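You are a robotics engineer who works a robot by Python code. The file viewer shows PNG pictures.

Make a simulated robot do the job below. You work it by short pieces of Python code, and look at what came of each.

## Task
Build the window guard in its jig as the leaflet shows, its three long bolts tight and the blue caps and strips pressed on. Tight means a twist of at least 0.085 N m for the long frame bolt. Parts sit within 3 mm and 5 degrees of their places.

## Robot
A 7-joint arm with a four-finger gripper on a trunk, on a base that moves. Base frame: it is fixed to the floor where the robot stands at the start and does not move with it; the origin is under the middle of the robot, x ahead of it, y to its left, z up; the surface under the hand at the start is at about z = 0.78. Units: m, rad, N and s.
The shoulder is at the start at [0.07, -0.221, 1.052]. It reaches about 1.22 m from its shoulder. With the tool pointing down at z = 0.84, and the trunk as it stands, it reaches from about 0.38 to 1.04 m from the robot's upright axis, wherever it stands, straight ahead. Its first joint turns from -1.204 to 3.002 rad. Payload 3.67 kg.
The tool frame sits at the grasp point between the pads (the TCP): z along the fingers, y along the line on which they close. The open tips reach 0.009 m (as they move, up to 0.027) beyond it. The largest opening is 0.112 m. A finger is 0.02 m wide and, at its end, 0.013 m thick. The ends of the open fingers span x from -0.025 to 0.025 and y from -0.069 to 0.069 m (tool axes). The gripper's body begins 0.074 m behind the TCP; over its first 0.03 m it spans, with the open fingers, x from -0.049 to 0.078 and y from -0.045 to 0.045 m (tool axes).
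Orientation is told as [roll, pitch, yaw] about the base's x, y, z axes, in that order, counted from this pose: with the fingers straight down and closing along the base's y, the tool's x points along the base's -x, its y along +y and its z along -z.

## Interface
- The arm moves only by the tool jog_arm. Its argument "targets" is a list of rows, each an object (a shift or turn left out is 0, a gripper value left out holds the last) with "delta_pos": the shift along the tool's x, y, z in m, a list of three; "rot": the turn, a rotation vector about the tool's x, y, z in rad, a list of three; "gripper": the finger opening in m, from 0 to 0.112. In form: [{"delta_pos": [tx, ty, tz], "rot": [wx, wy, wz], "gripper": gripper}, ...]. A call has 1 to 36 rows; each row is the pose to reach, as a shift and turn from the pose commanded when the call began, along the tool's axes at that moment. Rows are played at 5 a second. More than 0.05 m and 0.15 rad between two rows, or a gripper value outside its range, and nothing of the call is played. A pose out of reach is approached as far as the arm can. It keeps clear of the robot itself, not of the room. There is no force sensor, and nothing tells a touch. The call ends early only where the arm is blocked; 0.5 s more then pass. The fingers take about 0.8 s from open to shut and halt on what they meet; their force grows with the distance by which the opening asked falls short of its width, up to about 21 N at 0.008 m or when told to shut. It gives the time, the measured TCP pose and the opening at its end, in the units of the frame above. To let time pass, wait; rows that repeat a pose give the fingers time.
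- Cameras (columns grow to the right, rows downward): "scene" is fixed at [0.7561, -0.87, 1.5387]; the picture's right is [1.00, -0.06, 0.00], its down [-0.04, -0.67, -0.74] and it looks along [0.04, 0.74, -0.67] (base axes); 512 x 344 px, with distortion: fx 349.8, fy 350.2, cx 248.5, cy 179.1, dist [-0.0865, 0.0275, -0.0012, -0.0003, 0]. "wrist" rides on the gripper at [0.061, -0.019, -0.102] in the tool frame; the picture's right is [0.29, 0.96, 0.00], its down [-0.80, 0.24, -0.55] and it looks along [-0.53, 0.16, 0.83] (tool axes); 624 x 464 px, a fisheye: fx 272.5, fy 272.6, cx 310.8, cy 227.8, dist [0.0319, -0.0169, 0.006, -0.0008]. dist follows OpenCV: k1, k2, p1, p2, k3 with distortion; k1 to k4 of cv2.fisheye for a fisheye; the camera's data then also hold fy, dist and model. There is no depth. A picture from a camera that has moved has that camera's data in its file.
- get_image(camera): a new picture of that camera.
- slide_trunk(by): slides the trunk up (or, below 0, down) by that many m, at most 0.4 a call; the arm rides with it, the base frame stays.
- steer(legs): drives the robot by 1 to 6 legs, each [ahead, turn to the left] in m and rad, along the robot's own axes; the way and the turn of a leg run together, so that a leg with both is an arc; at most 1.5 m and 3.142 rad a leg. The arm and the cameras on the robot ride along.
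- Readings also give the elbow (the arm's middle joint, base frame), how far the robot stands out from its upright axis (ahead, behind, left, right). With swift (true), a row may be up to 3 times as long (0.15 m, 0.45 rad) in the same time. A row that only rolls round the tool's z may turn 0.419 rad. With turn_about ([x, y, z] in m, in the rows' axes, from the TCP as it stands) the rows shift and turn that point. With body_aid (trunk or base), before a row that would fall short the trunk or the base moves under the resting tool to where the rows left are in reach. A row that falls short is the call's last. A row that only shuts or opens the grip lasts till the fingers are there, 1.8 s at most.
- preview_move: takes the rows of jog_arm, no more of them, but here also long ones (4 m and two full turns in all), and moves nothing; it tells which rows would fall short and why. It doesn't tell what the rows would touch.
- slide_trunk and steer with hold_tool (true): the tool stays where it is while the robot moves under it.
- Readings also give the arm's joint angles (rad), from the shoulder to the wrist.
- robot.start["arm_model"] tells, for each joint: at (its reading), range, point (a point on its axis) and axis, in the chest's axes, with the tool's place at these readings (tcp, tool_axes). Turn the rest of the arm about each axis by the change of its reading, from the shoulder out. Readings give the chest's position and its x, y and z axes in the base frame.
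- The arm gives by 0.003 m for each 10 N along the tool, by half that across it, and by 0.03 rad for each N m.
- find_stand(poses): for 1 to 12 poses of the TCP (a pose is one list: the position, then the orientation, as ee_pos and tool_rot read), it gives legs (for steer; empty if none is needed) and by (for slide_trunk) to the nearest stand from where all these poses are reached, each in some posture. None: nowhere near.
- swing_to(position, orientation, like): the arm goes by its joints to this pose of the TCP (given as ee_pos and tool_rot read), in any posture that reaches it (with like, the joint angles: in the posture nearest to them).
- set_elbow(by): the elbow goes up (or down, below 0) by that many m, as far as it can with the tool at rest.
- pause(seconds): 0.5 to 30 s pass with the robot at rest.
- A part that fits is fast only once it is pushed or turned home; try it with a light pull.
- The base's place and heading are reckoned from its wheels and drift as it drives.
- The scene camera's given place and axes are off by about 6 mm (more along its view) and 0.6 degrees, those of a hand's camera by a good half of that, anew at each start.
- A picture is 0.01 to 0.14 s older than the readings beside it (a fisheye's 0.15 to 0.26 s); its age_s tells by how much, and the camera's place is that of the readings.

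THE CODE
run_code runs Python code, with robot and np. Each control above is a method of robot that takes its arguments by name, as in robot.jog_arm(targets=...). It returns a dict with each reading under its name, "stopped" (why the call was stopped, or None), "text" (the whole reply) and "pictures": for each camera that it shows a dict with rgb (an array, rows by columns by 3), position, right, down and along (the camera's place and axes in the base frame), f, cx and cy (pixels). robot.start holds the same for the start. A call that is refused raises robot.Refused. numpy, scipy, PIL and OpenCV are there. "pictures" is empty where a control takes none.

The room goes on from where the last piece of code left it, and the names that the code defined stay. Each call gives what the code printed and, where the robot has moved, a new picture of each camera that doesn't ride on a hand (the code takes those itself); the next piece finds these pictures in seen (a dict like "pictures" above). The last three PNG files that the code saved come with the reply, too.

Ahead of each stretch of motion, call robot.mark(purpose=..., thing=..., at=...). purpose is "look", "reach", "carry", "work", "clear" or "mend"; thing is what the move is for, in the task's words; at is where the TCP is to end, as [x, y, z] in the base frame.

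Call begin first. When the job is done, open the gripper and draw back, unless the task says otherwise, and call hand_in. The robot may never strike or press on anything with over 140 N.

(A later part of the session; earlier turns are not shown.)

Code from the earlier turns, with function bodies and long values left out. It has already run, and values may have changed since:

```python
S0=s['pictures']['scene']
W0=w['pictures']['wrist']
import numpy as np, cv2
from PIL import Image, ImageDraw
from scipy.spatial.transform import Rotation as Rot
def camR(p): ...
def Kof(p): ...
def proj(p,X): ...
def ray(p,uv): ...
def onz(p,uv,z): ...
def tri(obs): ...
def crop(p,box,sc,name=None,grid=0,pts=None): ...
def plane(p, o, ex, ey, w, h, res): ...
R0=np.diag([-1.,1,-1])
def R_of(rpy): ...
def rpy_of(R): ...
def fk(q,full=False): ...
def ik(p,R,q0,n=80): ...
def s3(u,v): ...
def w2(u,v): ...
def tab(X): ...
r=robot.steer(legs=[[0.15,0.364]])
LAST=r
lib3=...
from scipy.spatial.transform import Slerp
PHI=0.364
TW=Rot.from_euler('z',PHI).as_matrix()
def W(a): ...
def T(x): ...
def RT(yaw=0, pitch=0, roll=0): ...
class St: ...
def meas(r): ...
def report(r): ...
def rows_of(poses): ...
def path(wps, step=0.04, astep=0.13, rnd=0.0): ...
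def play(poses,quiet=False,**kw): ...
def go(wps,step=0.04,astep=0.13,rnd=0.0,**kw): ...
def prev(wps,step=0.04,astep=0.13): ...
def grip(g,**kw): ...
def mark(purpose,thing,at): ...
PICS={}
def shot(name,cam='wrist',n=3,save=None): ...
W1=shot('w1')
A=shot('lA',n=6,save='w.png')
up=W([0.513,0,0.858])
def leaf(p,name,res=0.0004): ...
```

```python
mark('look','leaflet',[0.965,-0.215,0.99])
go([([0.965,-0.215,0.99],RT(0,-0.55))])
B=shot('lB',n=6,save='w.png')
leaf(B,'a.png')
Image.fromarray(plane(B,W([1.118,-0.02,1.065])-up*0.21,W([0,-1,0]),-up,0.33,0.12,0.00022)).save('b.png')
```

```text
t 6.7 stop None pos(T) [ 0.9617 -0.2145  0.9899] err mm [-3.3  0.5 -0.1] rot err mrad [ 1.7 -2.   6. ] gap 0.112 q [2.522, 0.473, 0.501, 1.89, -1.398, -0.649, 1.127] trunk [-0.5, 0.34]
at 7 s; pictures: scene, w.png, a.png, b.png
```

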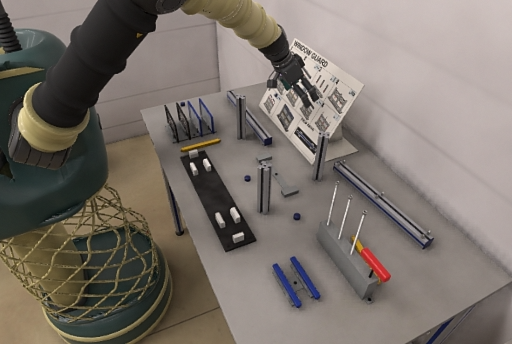

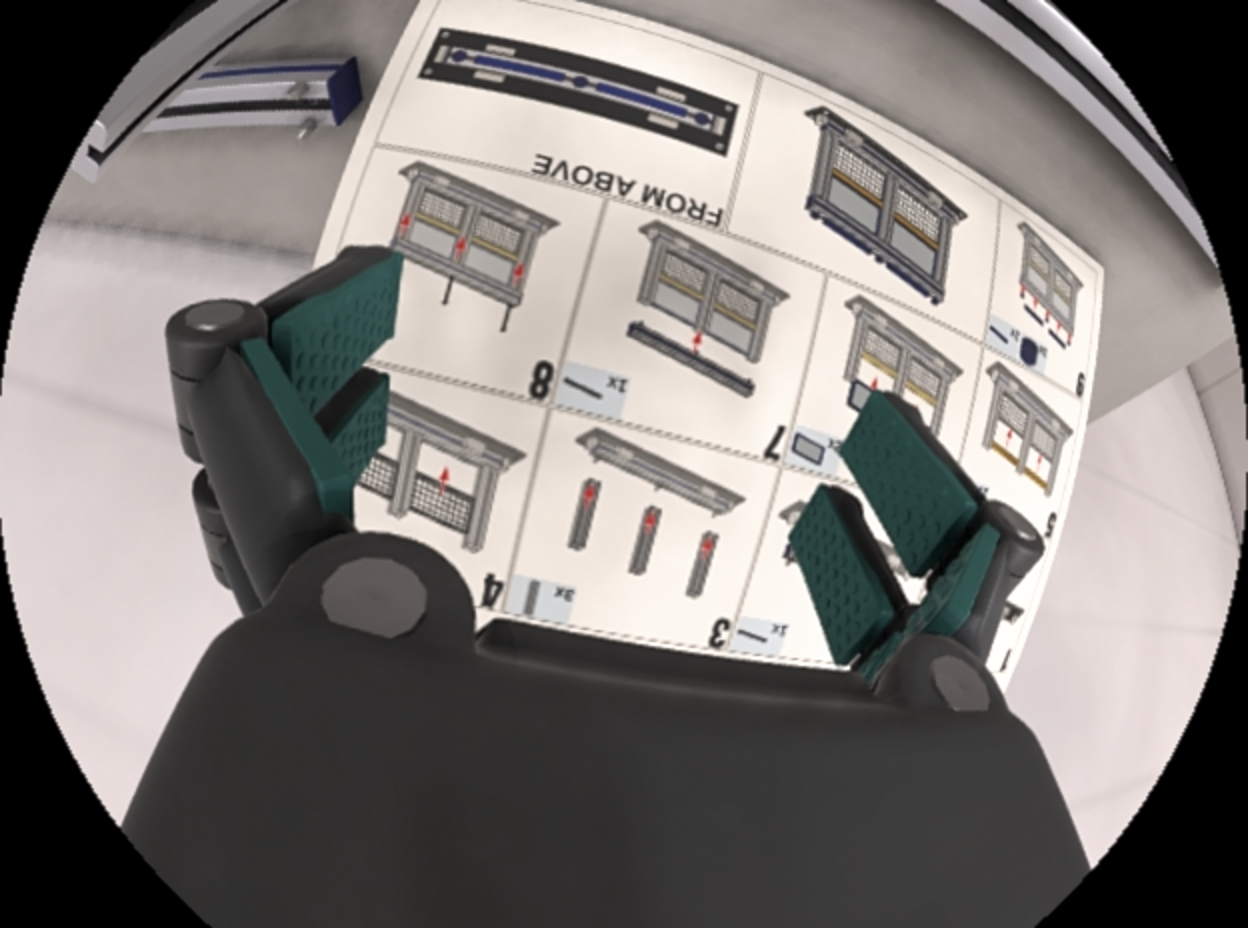

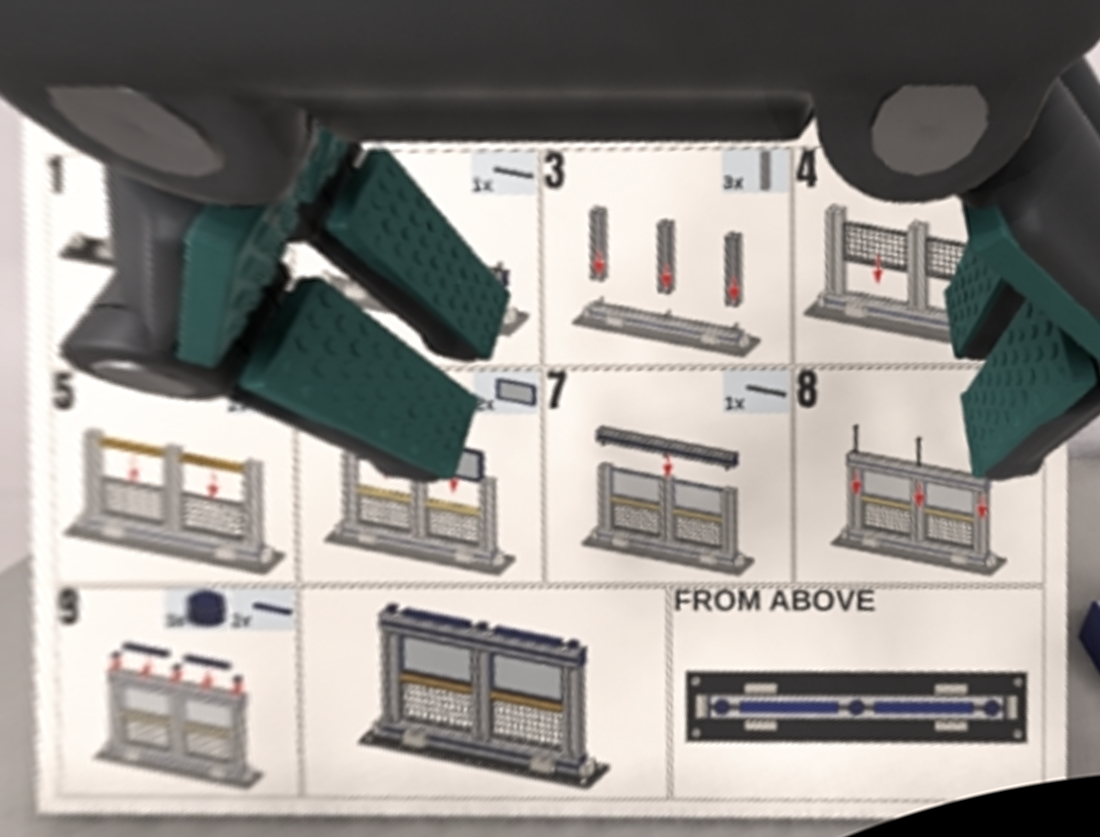

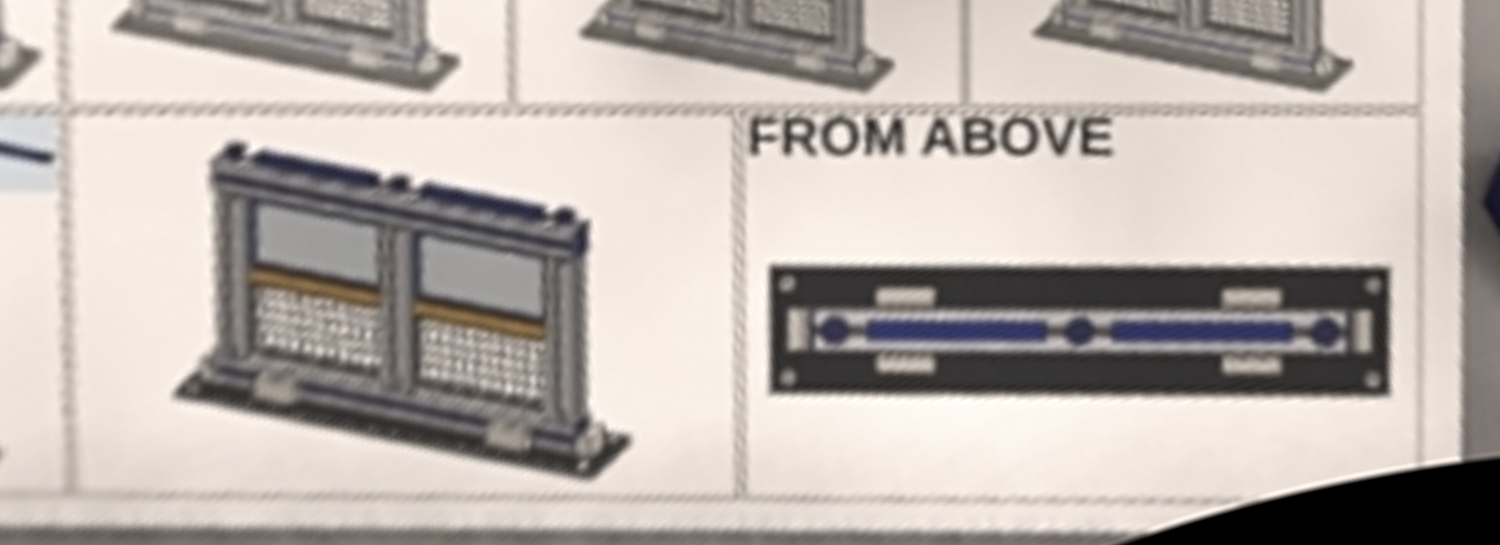

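```python
for k in ('w1','lA','lB'):
    p=PICS[k]; pm,Rm=p['meas']; pc,Rc=p['cmd']
    print(k,'cam in tool(meas)',Rm.T@(p['position']-pm),'cmd',Rc.T@(p['position']-pc)); print((Rm.T@camR(p)).T.ravel())
print(R0.T@(W0['position']-np.array(robot.start['ee_pos'])),(R0.T@camR(W0)).T.ravel())
print(robot.get_image(camera='wrist')['text'])
for e in St.log:
    r=e[3]; C=np.array(r['chest axes']).T; p,R=fk(np.array(r['joint angles'])); print(T(C@p+r['chest position']),T(r['ee_pos']),T(e[0]),r['chest position'],r['chest axes'],r['robot x, y, heading'])
crop(B,(60,0,220,110),8,'a.png',grid=10)
crop(W1,(220,90,380,200),8,'b.png',grid=10)
```

```text
w1 cam in tool(meas) [ 0.0611 -0.0199 -0.1036] cmd [ 0.0609 -0.0199 -0.1037]
[ 0.2894  0.9571  0.0003 -0.7959  0.2408 -0.5555 -0.5318  0.1606  0.8315]
lA cam in tool(meas) [ 0.0606 -0.0182 -0.1017] cmd [ 0.0616 -0.0173 -0.1006]
[ 0.2893  0.9572  0.0012 -0.7972  0.2416 -0.5532 -0.5298  0.159   0.8331]
lB cam in tool(meas) [ 0.0613 -0.0198 -0.1003] cmd [ 0.0642 -0.02   -0.1017]
[ 0.286   0.9582 -0.0006 -0.7979  0.2378 -0.554  -0.5307  0.1591  0.8325]
[ 0.0612 -0.0189 -0.103 ] [ 0.289   0.9574 -0.0013 -0.7969  0.2398 -0.5545 -0.5305  0.1613  0.8322]
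taken
[ 0.9744 -0.0488  1.0126] [ 0.975  -0.0493  1.0128] [ 0.975 -0.05   1.015] [0.1438, 0.0256, 1.0517] [[0.9345, 0.356, 0.0002], [-0.356, 0.9345, 0.0004], [0.0, -0.0005, 1.0]] [0.1428, 0.0208, 0.364]
[ 0.9622 -0.2149  0.9893] [ 0.9617 -0.2145  0.9899] [ 0.965 -0.215  0.99 ] [0.1437, 0.0267, 1.0519] [[0.9343, 0.3566, -0.0002], [-0.3566, 0.9343, -0.0004], [0.0001, 0.0005, 1.0]] [0.1429, 0.0208, 0.364]
at 7 s; pictures: a.png, b.png
```

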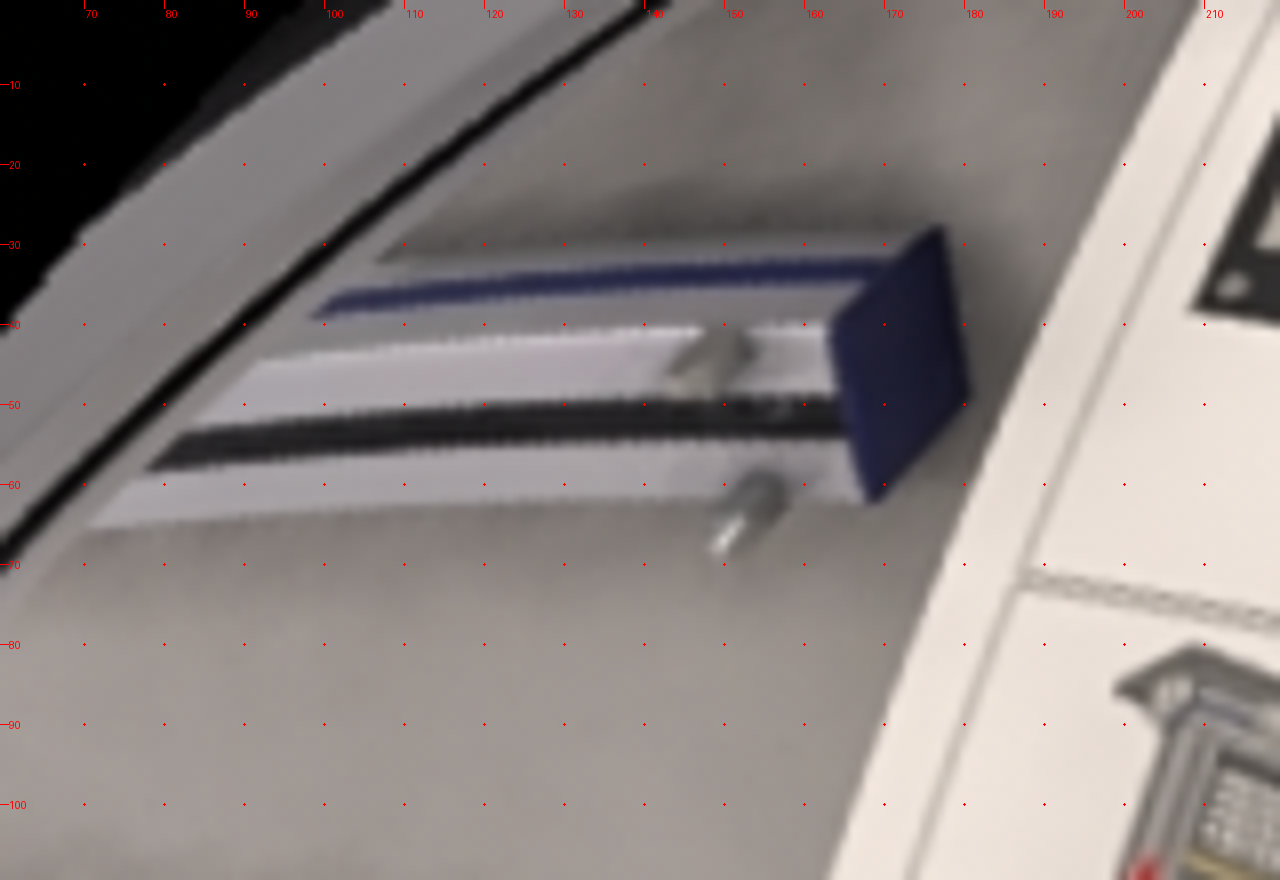

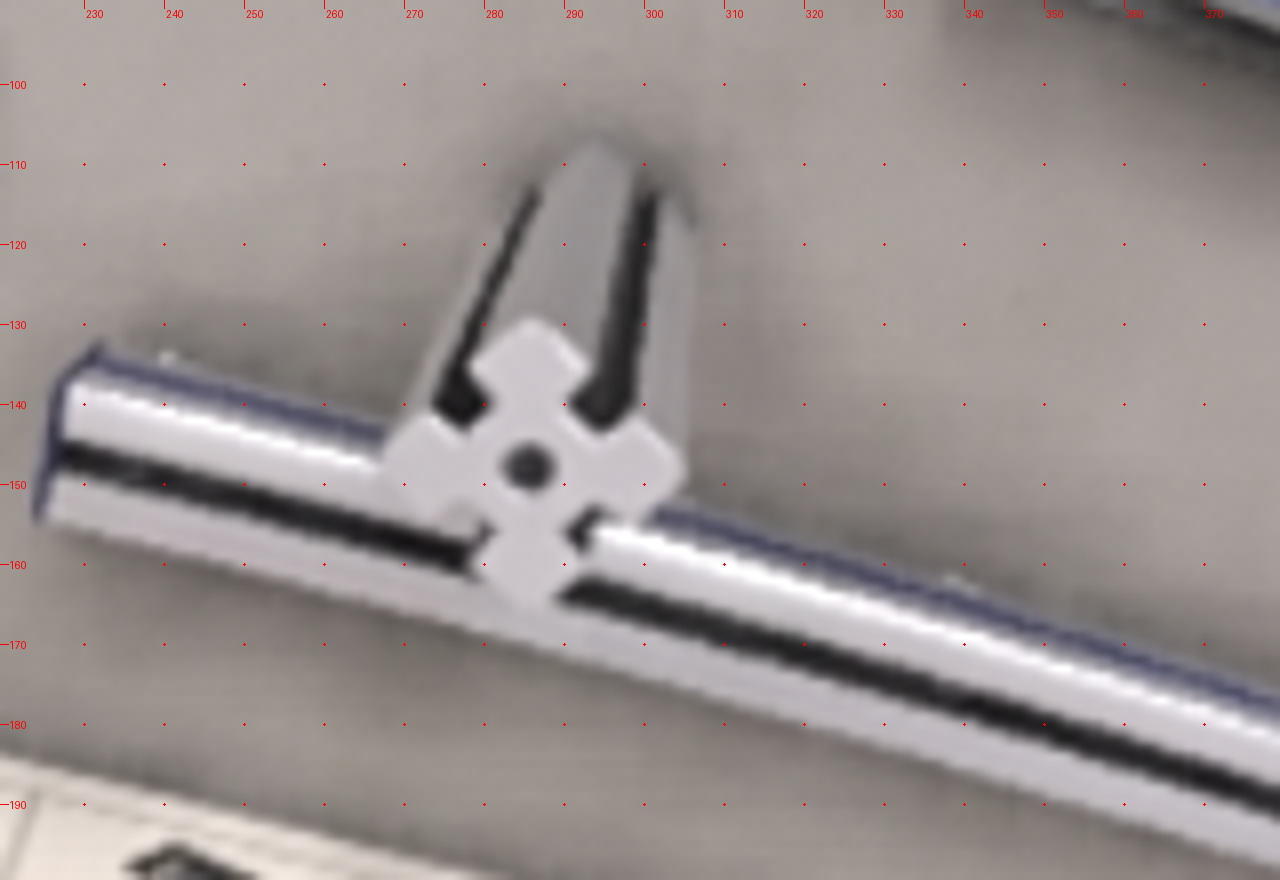

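```python
mark('reach','bottom rail',[1.04,-0.58,0.812])
go([([0.96,-0.37,1.06],RT(-0.75,-0.2)),([1.035,-0.575,0.99],RT(-1.462))],rnd=0.015)
p=shot('r1',save='w.png')
```

```text
t 10.4 stop None pos(T) [ 1.0367 -0.5764  0.9905] err mm [ 1.7 -1.4  0.5] rot err mrad [ 4.3 -2.5  4. ] gap 0.112 q [2.278, 0.618, 0.361, 1.066, -0.695, -1.314, 1.429] trunk [-0.5, 0.34]
at 10 s; pictures: scene, w.png
```

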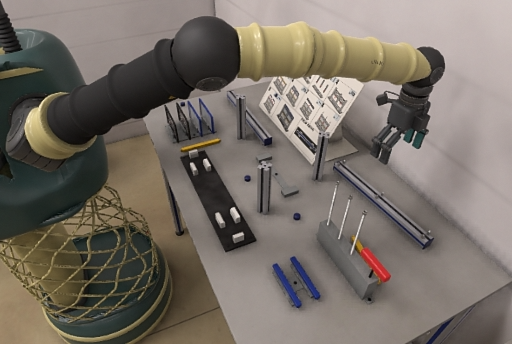

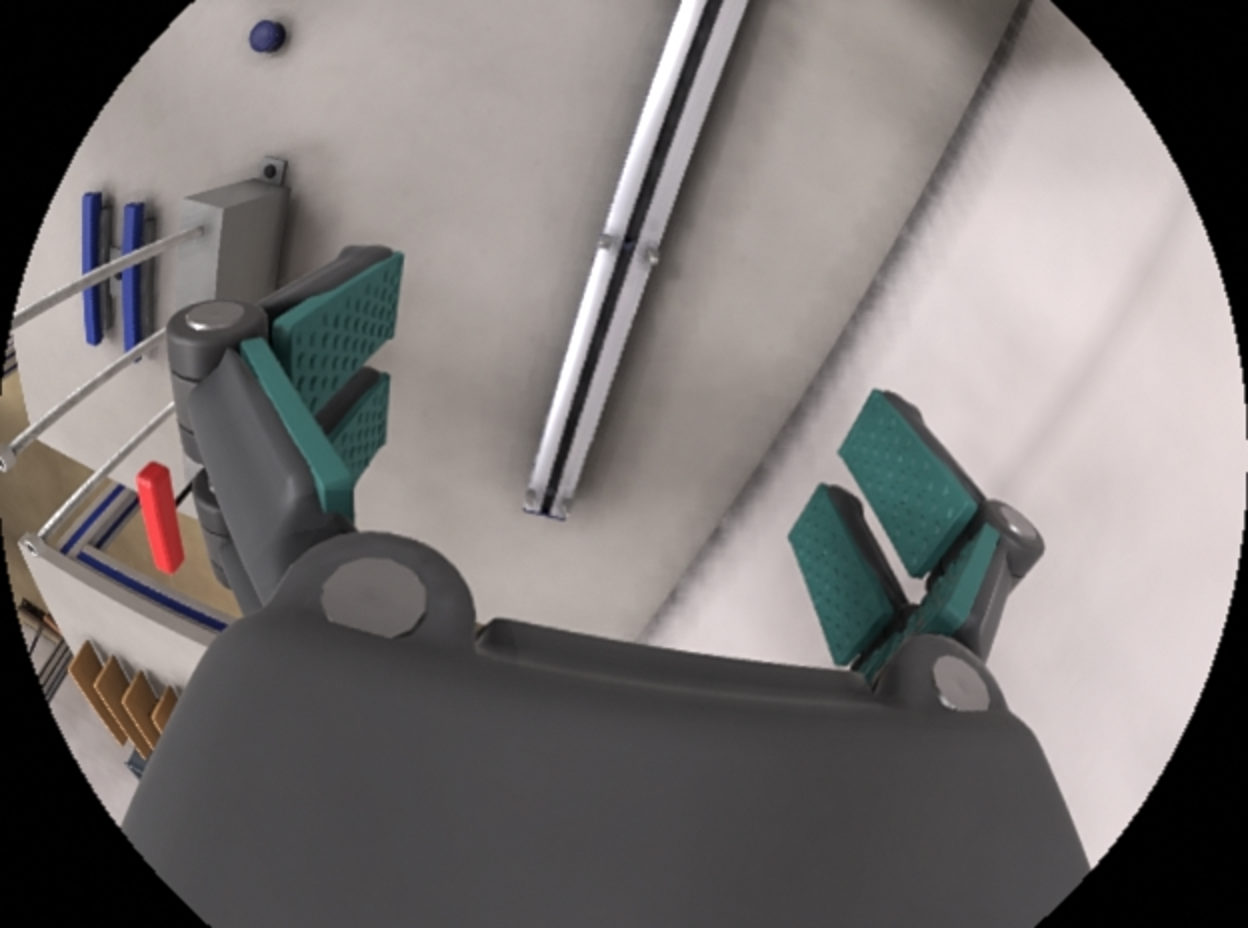

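```python
p=PICS['r1']
crop(p,(120,110,220,240),9,'a.png',grid=10)
crop(p,(380,185,510,340),7,'b.png',grid=10)
crop(p,(240,90,360,270),6,'c.png',grid=10)
```

```text
at 10 s; pictures: a.png, b.png, c.png
```

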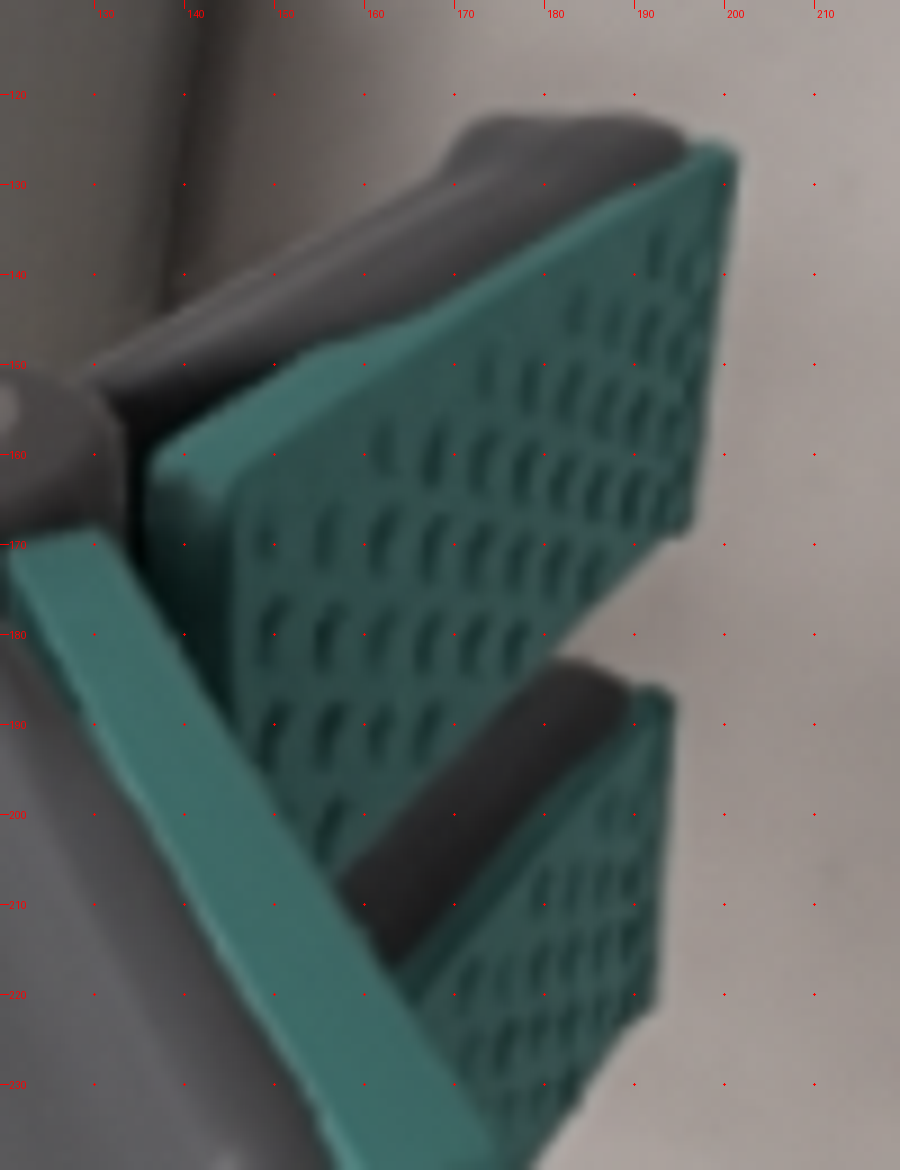

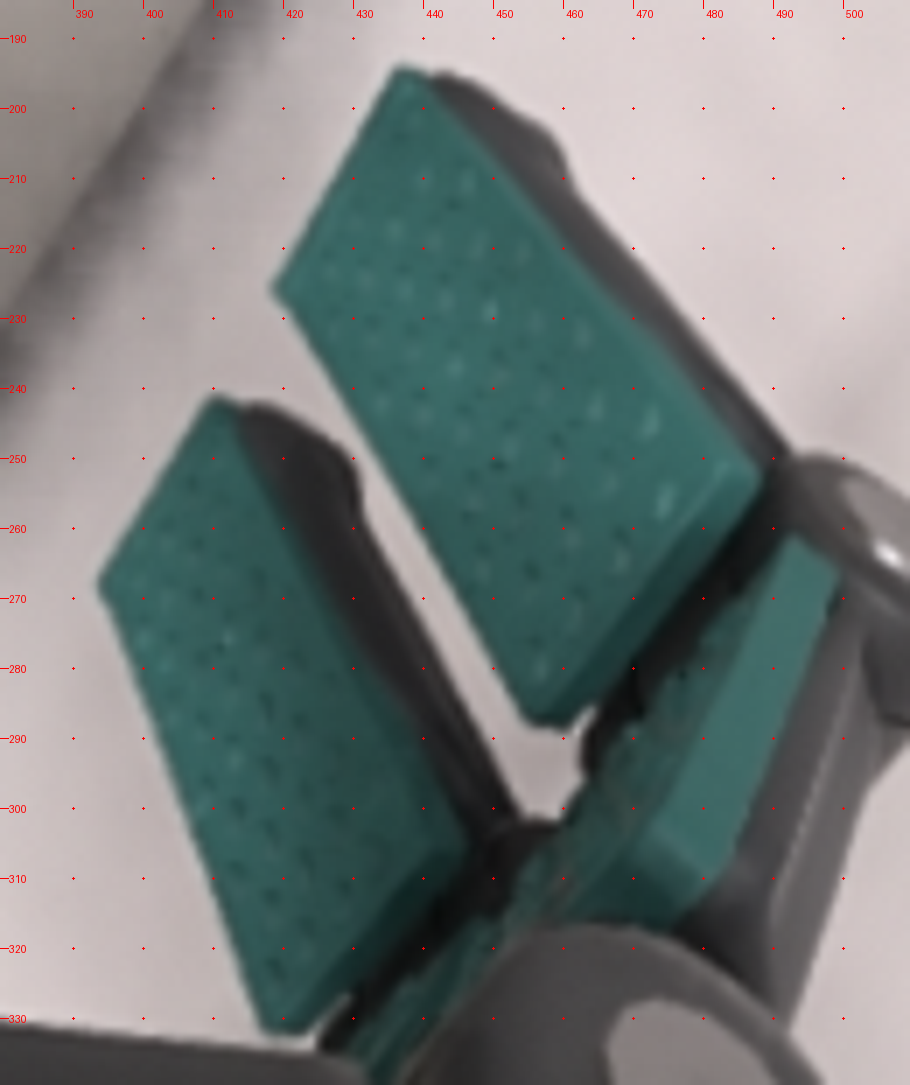

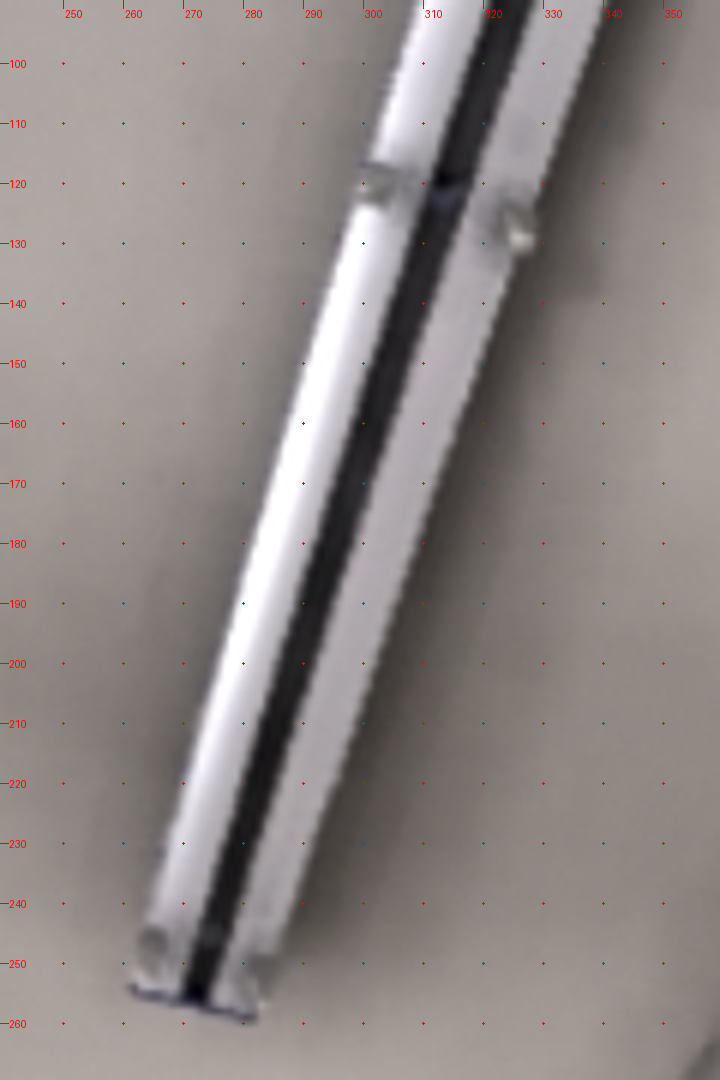

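```python
lib4=r'''
from scipy.optimize import least_squares
from scipy.sparse import lil_matrix
CN=np.array([0.061,-0.019,-0.102])
_M=np.array([[0.2883,0.9575,0.0],[-0.7970,0.2400,-0.5543],[-0.5307,0.1600,0.8323]]).T
_u,_s,_v=np.linalg.svd(_M); RN=_u@_v
def orth(M):
    u,s,v=np.linalg.svd(M); return u@v
def rv(v): return Rot.from_rotvec(v).as_matrix()
CAL={'he':np.zeros(6),'sc':np.zeros(6),'pic':{}}
def toolpose(p):
    if 'tool' in p: return p['tool']
    raw=p['raw']; Rc=orth(np.array([raw['right'],raw['down'],raw['along']]).T)@RN.T; pc=raw['position']-Rc@CN
    pm,Rm=p['meas']
    p['tool']=((pc+pm)/2,orth(Rc+Rm)); return p['tool']
def camof(p,he,d=np.zeros(6)):
    q=dict(p)
    if p['model']=='fisheye':
        t,R=toolpose(p); t=t+d[:3]; R=rv(d[3:])@R
        C=R@rv(he[3:])@RN; q['position']=t+R@(CN+he[:3])
    else:
        raw=p['raw']; C=rv(d[3:])@orth(np.array([raw['right'],raw['down'],raw['along']]).T); q['position']=raw['position']+d[:3]
    q['right'],q['down'],q['along']=C.T
    return q
def fix(p):
    nm=[k for k in PICS if PICS[k] is p]
    d=CAL['sc'] if p['model']!='fisheye' else CAL['pic'].get(nm[0] if nm else None,np.zeros(6))
    q=camof(p,CAL['he'],d)
    for k in ('position','right','down','along'): p[k]=q[k]
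def toolcam(he=None):
    he=CAL['he'] if he is None else he
    q=dict(PICS['w1']); C=rv(he[3:])@RN; q['position']=CN+he[:3]; q['right'],q['down'],q['along']=C.T; return q
OBS={}   # name -> {pic: uv}
FUV=np.array([(201.5,126.0),(196.2,168.8),(194.5,186.5),(192.2,221.3),(436.3,193.5),(417.8,225.7),(409.5,240.8),(393.1,267.7)])
def fpts(f): return np.array([[x,s*f[2],f[3]] for s in (-1,1) for x in (f[0],f[1],-f[1],-f[0])])
def ba(verbose=True,sig=0.5):
    names=[k for k in OBS if len(OBS[k])>1]
    pics=sorted({q for k in names for q in OBS[k] if PICS[q]['model']=='fisheye'})
    X0=np.array([tri([(PICS[q],np.array(uv)) for q,uv in OBS[k].items()])[0] for k in names])
    allp=sorted({q for k in names for q in OBS[k]})
    idx={q:[i for i,k in enumerate(names) if q in OBS[k]] for q in allp}
    uvs={q:np.array([OBS[names[i]][q] for i in idx[q]]) for q in allp}
    sg={q:np.array([(1.2 if names[i].startswith('L_') else sig) for i in idx[q]])[:,None] for q in allp}
    n0=16+6*len(pics)
    def res(x,parts=False):
        he=x[:6];sc=x[6:12];f=x[12:16];X=x[n0:].reshape(-1,3)
        out=[he[:3]/0.003,he[3:]/0.005,sc[:3]/0.01,sc[3:]/0.012,(f-[0.0245,0.005,0.056,0.009])/[0.001,0.001,0.0004,0.0006],((proj(toolcam(he),fpts(f))-FUV)/0.5).ravel()]
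        pr={}
        for q in allp:
            if q in pics:
                d=x[16+6*pics.index(q):][:6]; out.append(d/(np.array([.0006]*3+[.0013]*3)*(8 if q=='w0' else 1)))
            else: d=sc
            e=proj(camof(PICS[q],he,d),X[idx[q]])-uvs[q]; pr[q]=e; out.append((e/sg[q]).ravel())
        return pr if parts else np.concatenate(out)
    x0=np.r_[CAL['he'],CAL['sc'],0.0245,0.005,0.056,0.009,np.zeros(6*len(pics)),X0.ravel()]
    s=least_squares(res,x0,x_scale=0.001,loss='soft_l1',f_scale=2,max_nfev=25)
    x=s.x; CAL['he']=x[:6];CAL['sc']=x[6:12];CAL['f']=x[12:16]
    for i,q in enumerate(pics): CAL['pic'][q]=x[16+6*i:22+6*i]
    for q in PICS: fix(PICS[q])
    CAL['X']={k:T(X) for k,X in zip(names,x[n0:].reshape(-1,3))}
    cov=np.linalg.pinv(s.jac.T@s.jac)
    if verbose:
        print('he',x[:6]*1000,'+-',np.sqrt(np.diag(cov))[:6]*1000,'\nsc',x[6:12]*1000,'f',x[12:16]*1000,'fres',np.round(proj(toolcam(),fpts(x[12:16]))-FUV,1).ravel())
        pr=res(x,True)
        for q in allp: print(q,len(pr[q]),'rms',np.round(np.sqrt((pr[q]**2).mean()),2),np.round(CAL['pic'].get(q,np.zeros(1))*1000,1),[(names[idx[q][i]],np.round(pr[q][i],1)) for i in range(len(pr[q])) if np.abs(pr[q][i]).max()>1.3][:6])
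        for k in names:
            if not k.startswith('L_'): print(k,CAL['X'][k])
'''
open('lib4.py','w').write(lib4); exec(lib4)
W0['raw']={k:np.array(W0[k]) for k in ('position','right','down','along')}; W0['meas']=meas(robot.start); PICS['w0']=W0
for q in PICS: fix(PICS[q])
print(proj(toolcam(),fpts([0.0245,0.005,0.056,0.009]))-FUV)
# leaflet features
o=W([1.118,0.085,1.065]); ex=W([0,-1,0]); ey=-up; res_=0.0007
rect={k:cv2.cvtColor(plane(PICS[k],o,ex,ey,0.44,0.335,res_),cv2.COLOR_RGB2GRAY) for k in ('w1','lA','lB')}
def topix(k,ij): return proj(PICS[k],o+ij[0]*res_*ex+ij[1]*res_*ey)[0]
cs=cv2.goodFeaturesToTrack(cv2.GaussianBlur(rect['lB'],(0,0),1.5),150,0.03,25).reshape(-1,2).astype(int)
h=16;m=22;cnt=0
for c in cs:
    i,j=c
    if i<h+m or j<h+m or i>rect['lB'].shape[1]-h-m-1 or j>rect['lB'].shape[0]-h-m-1: continue
    t=cv2.GaussianBlur(rect['lB'],(0,0),1.2)[j-h:j+h+1,i-h:i+h+1]
    if np.median(t)<130 or t.min()<25: continue
    ob={'lB':topix('lB',c)}
    for k in ('w1','lA'):
        s=cv2.matchTemplate(cv2.GaussianBlur(rect[k],(0,0),1.2)[j-h-m:j+h+m+1,i-h-m:i+h+m+1],t,cv2.TM_CCOEFF_NORMED)
        _,mx,_,(a,b)=cv2.minMaxLoc(s)
        if mx>0.9 and 0<a<2*m and 0<b<2*m:
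            da=(s[b,a-1]-s[b,a+1])/(2*(s[b,a-1]-2*mx+s[b,a+1])); db=(s[b-1,a]-s[b+1,a])/(2*(s[b-1,a]-2*mx+s[b+1,a]))
            ob[k]=topix(k,(i+a+da-m,j+b+db-m))
    if len(ob)>1: OBS['L_%d'%cnt]=ob; cnt+=1
print(cnt,sum(len(v)==3 for v in OBS.values()))
ba()
crop(PICS['w1'],(10,0,250,190),5,'a.png',grid=10)
crop(PICS['w1'],(270,0,510,190),5,'b.png',grid=10)
crop(PICS['w0'],(140,80,420,300),5,'c.png',grid=10)
```

```text
[[1.3685 4.7427]
 [1.6199 2.5275]
 [1.5099 3.7623]
 [1.4585 2.0839]
 [0.1112 4.6928]
 [0.6873 4.2337]
 [0.1817 4.0049]
 [0.4249 3.3002]]
47 26
he [-0.8845  0.4354 -1.7558 -5.6097 -1.4953  4.1321] +- [0.5615 0.4787 1.0808 2.9331 3.8424 1.7509] 
sc [ 0. -0. -0. -0.  0.  0.] f [25.0678  4.8161 56.4373  8.4497] fres [-0.2  0.3  0.1 -0.3  0.1  0.2  0.2 -0.1 -0.2 -0.5  0.1  0.4  0.  -0.3 -0.1  0.2]
lA 40 rms 0.19 [-3.4 -0.8 -1.  -0.8  0.8  0.2] []
lB 47 rms 0.17 [ 2.1  0.3  0.9  1.2 -0.4 -1.2] []
w1 33 rms 0.16 [ 0.1  0.3  0.   0.4 -0.2  0.2] []
at 10 s; pictures: a.png, b.png, c.png
```

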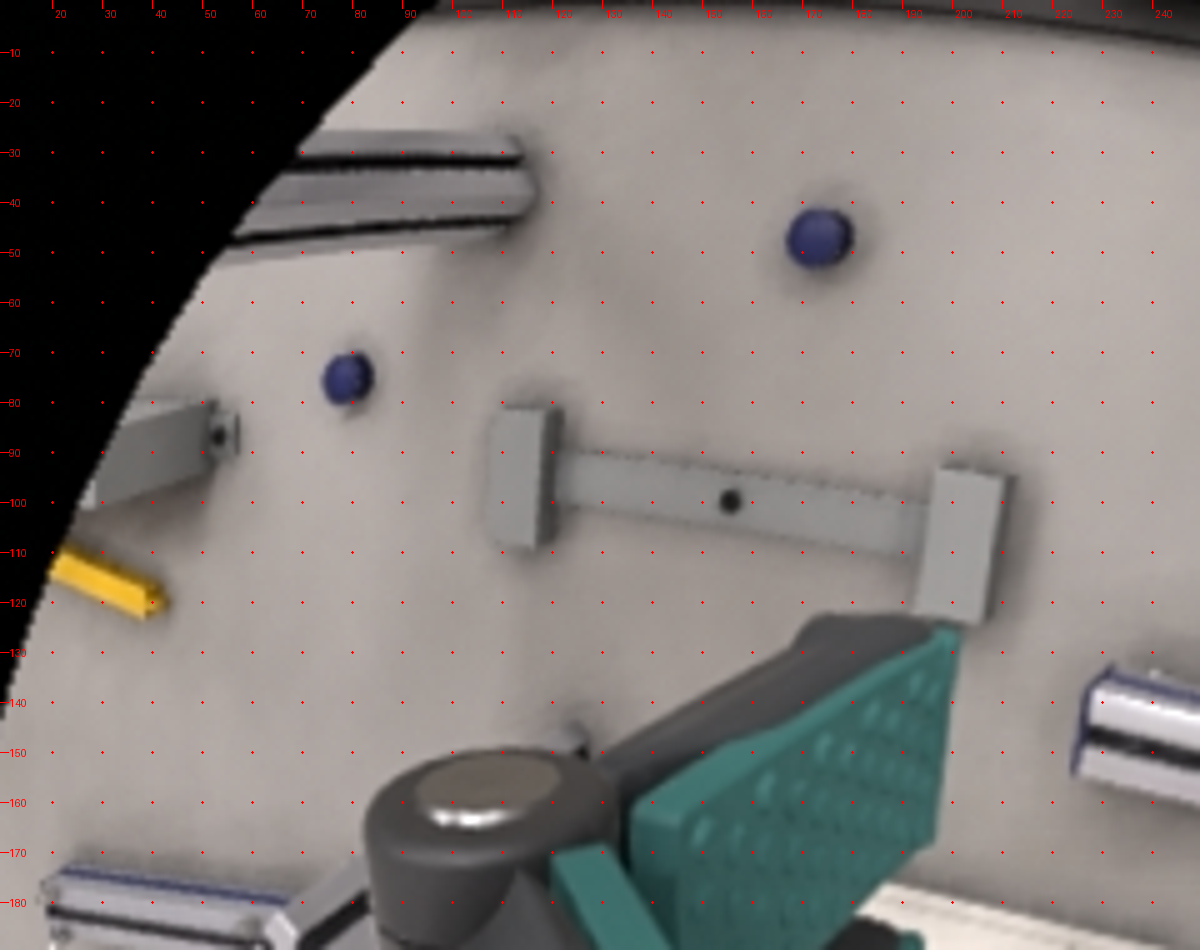

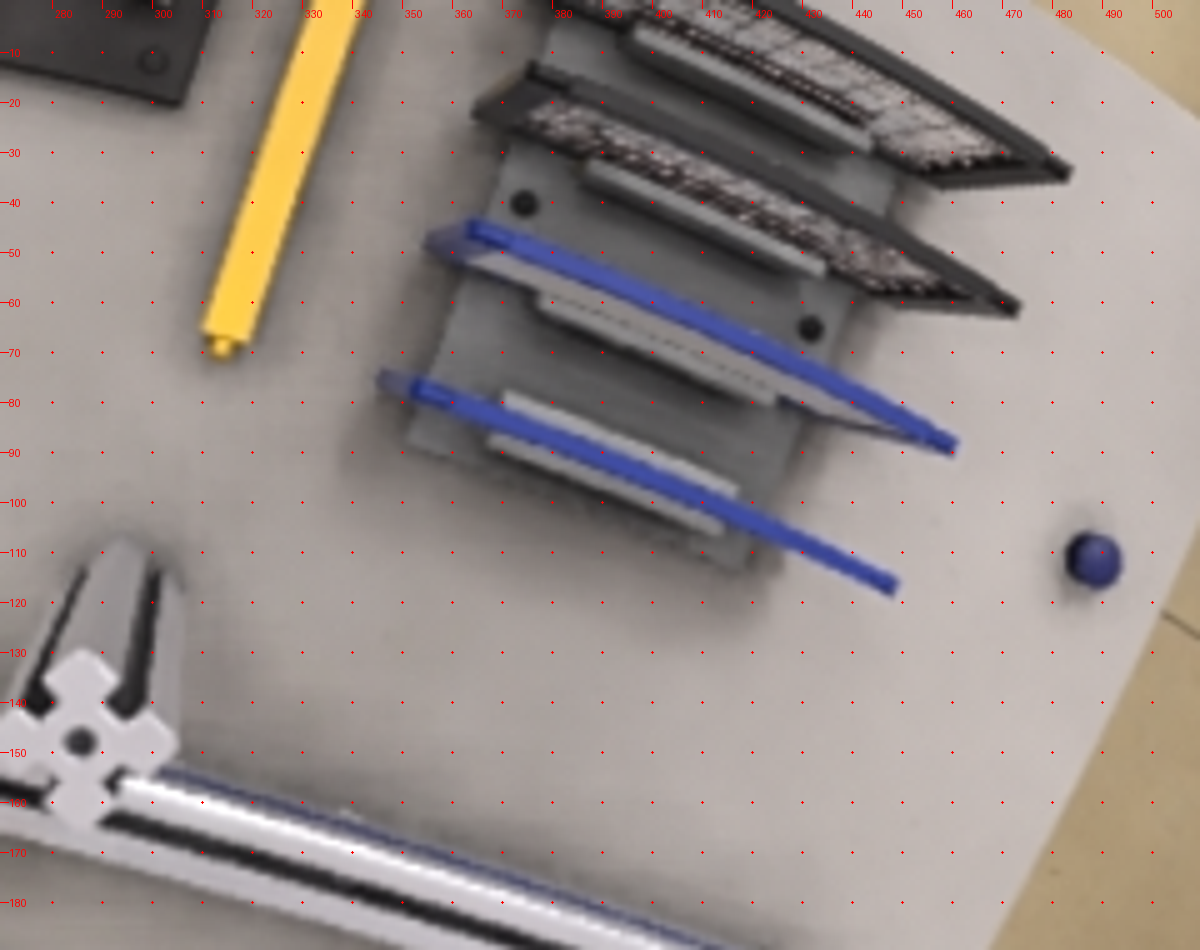

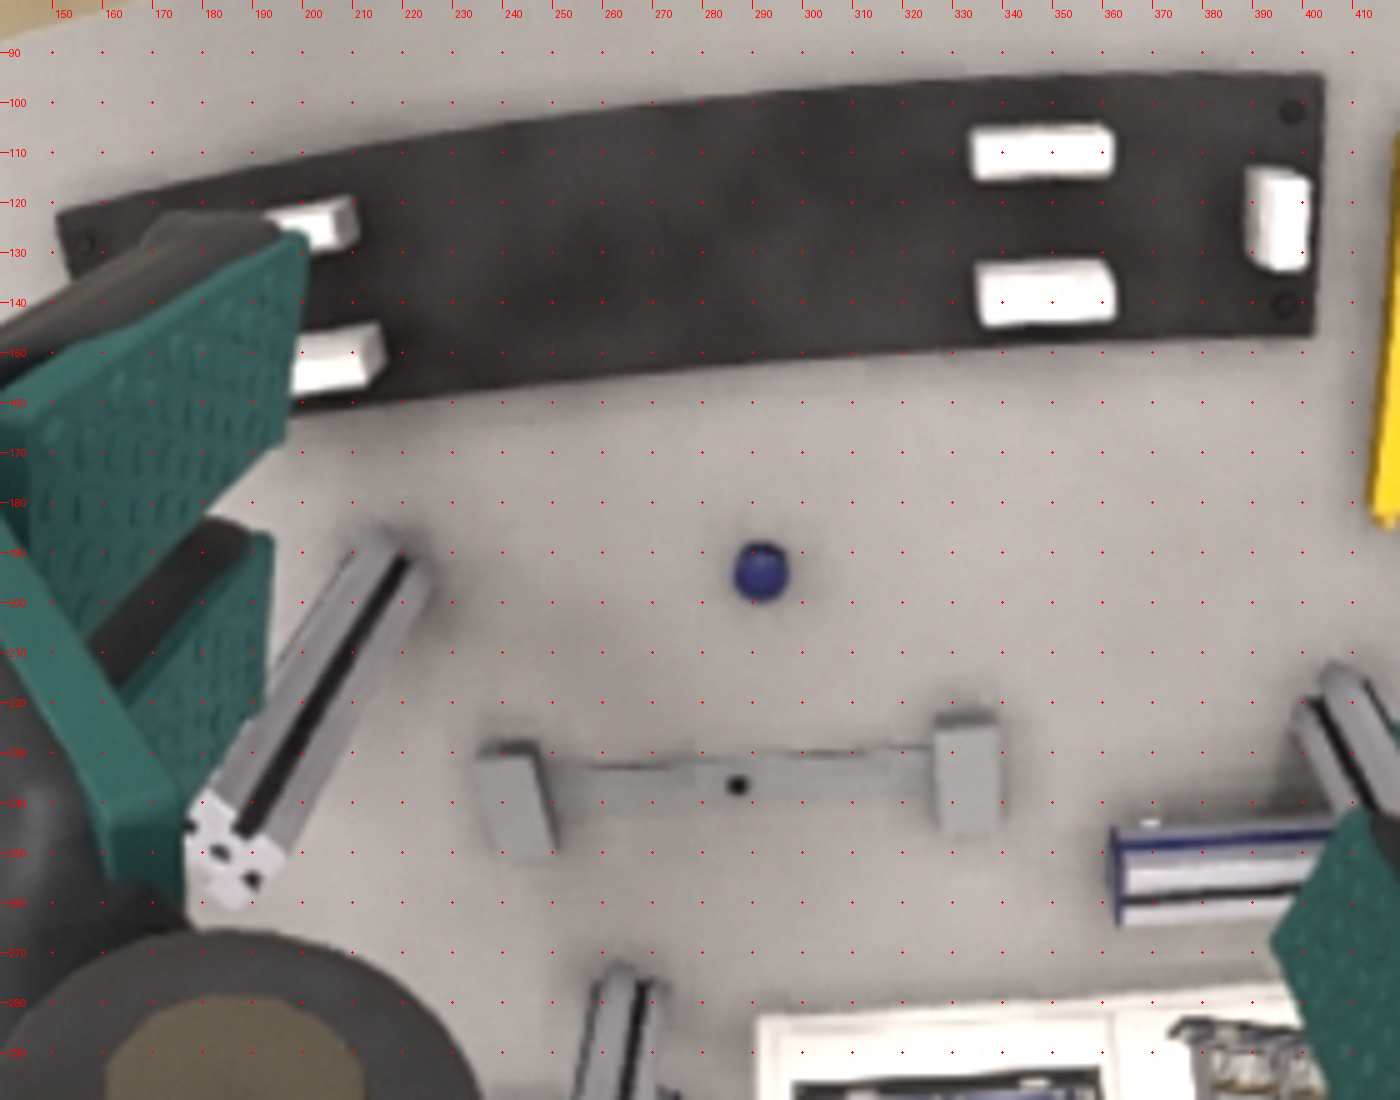

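```python
def blob(k,uv,r=4,mode='dark'):
    im=PICS[k]['rgb'].astype(float); u,v=uv
    for it in range(3):
        x0=int(round(u))-r-2; y0=int(round(v))-r-2; s=im[max(y0,0):y0+2*r+5,max(x0,0):x0+2*r+5]
        yy,xx=np.mgrid[max(y0,0):max(y0,0)+s.shape[0],max(x0,0):max(x0,0)+s.shape[1]]
        g=s[...,:2].mean(2); d=np.hypot(xx-u,yy-v); bg=np.median(g[(d>r)&(d<=r+2)]); mn=np.percentile(g[d<=r],15 if mode=='cap' else 0)
        w=np.clip((bg-g)/(bg-mn)-0.3,0,0.4)*(d<=r+.5); u,v=(w*xx).sum()/w.sum(),(w*yy).sum()/w.sum()
    return np.array([u,v])
def add(name,r,mode='dark',**kw):
    for k,uv in kw.items():
        OBS.setdefault(name,{})[k]=blob(k,uv,max(2,int(r*(0.6 if k[0]=='s' else 1))),mode) if r else np.array(uv,float)
add('restscrew',4,w0=(287.1,236.6),w1=(155.6,99.8),s1=(275.6,173.6))
add('cap1',9,'cap',w0=(291.8,193.9),w1=(173.5,47.1),s1=(247,178))
add('cap2',10,'cap',w1=(79.2,75.1),r1=(133,18),s1=(296.5,216))
add('cap3',8,'cap',w0=(544.2,160.3),w1=(488.2,111.8))
add('rackscrew',4,w0=(457.3,144.8),w1=(374.5,40.3),s1=(193.6,134.2))
add('holdscrew',0,w1=(53.2,86.8),r1=(134.6,85.2))
add('jigscrewFL',0,w0=(396.4,140.4),w1=(300.1,12))
add('jigFL',0,w0=(402.3,146.6),w1=(305.8,20.8),s1=(204.2,149.8))
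add('postM',0,w0=(183.5,249.8),s1=(264.4,165.1))
add('postL',0,w1=(285.5,147.9),s1=(240.3,96.2))
add('pane2L',0,w0=(523,194.3),w1=(448.8,117),s1=(199,98))
add('pane2R',0,w0=(457.3,196.5),w1=(352,77),s1=(211.5,117))
add('mesh1L',0,w0=(542,124),w1=(483.5,34),s1=(164.3,104.8))
add('railend',0,r1=(282.5,259),s1=(433,238))
add('railend2',0,r1=(260.8,254.3),s1=(424,245.5))
add('railpinLF',0,lB=(149.3,67.5),s1=(344,160.3))
ba()
```

```text
he [-0.9092  0.4474 -2.0763 -5.3644 -0.2464  4.3023] +- [0.5644 0.4519 0.9437 2.6391 3.1916 1.6095] 
sc [-5.4135 10.6256 -2.5464 -8.9519  1.9318 -3.3573] f [25.103   4.8227 56.538   8.4203] fres [-0.2  0.4  0.1 -0.3  0.1  0.2  0.2 -0.1 -0.2 -0.5  0.1  0.4  0.  -0.3 -0.   0.2]
lA 40 rms 0.19 [-3.4 -0.9 -1.  -0.9  0.8  0.2] []
lB 48 rms 0.16 [ 2.   0.3  0.9  1.1 -0.4 -1.2] []
r1 4 rms 0.22 [ 0.1  0.1 -0.2  0.1 -0.3 -0.1] []
s1 13 rms 0.31 [0.] []
w0 10 rms 0.23 [ 2.5  1.5 -1.3  3.5 -1.9  0.1] []
w1 45 rms 0.18 [-0.   0.3  0.3  0.1 -0.2  0.2] []
restscrew [ 0.824  -0.3327  0.7858]
cap1 [ 0.7322 -0.3132  0.7846]
cap2 [ 0.7936 -0.5186  0.7848]
cap3 [0.6737 0.2208 0.7883]
rackscrew [ 0.6485 -0.0118  0.7859]
holdscrew [ 0.8183 -0.5989  0.7861]
jigscrewFL [ 0.6425 -0.1299  0.7883]
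jigFL [ 0.6537 -0.1183  0.7872]
postM [ 0.7187 -0.4527  0.9501]
postL [ 0.8063 -0.0932  0.9491]
pane2L [0.7167 0.1116 0.8578]
pane2R [ 0.7168 -0.0374  0.8575]
mesh1L [0.5815 0.1113 0.8628]
railend [ 1.0729 -0.7573  0.8078]
railend2 [ 1.0421 -0.7643  0.8028]
railpinLF [ 1.0357 -0.402   0.8218]
at 10 s; pictures: none, as the robot has not moved
```

```python
def top(k,a,b,z,ha,hb,res=0.0003,name=None,grid=0.01,pts=None,lines=None,gain=1):
    # top-down, a upward, b leftward
    p=PICS[k] if isinstance(k,str) else k
    im=plane(p,W([a+ha,b+hb,z]),W([0,-1,0]),W([-1,0,0]),2*hb,2*ha,res)
    im=Image.fromarray(np.clip(im*float(gain),0,255).astype(np.uint8)); d=ImageDraw.Draw(im)
    px=lambda A,B:((b+hb-B)/res,(a+ha-A)/res)
    if grid:
        As=np.arange(np.ceil((a-ha)/grid),(a+ha)/grid)*grid; Bs=np.arange(np.ceil((b-hb)/grid),(b+hb)/grid)*grid
        for A in As:
            d.text((2,px(A,0)[1]-5),'%.0f'%(A*1000),fill=(255,0,0))
            for B in Bs:
                x,y=px(A,B); d.ellipse([x-1,y-1,x+1,y+1],fill=(255,0,0))
        for B in Bs: d.text((px(0,B)[0]-10,2),'%.0f'%(B*1000),fill=(255,0,0))
    for q in (pts if pts is not None else []):
        x,y=px(q[0],q[1]); d.line([x-4,y,x+4,y],fill=(0,255,0)); d.line([x,y-4,x,y+4],fill=(0,255,0))
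    for L in (lines or []): d.line([px(q[0],q[1]) for q in L],fill=(0,255,0))
    if name: im.save(name)
    return im
def stack(ims,name,vert=True):
    w=max(i.size[0] for i in ims) if vert else sum(i.size[0] for i in ims); h=sum(i.size[1] for i in ims) if vert else max(i.size[1] for i in ims)
    o=Image.new('RGB',(w,h)); t=0
    for i in ims:
        o.paste(i,(0,t) if vert else (t,0)); t+=i.size[1] if vert else i.size[0]
    o.save(name)
stack([top('r1',1.04,-0.58,0.81,0.05,0.21),top('lB',1.04,-0.58,0.81,0.05,0.21),top('s1',1.04,-0.58,0.81,0.05,0.21)],'a.png')
stack([top('w0',0.61,-0.335,0.786,0.06,0.235,res=0.00033),top('s1',0.61,-0.335,0.786,0.06,0.235,res=0.00033),top('w0',0.61,-0.335,0.806,0.06,0.235,res=0.00033)],'b.png')
```

```text
at 10 s; pictures: a.png, b.png
```

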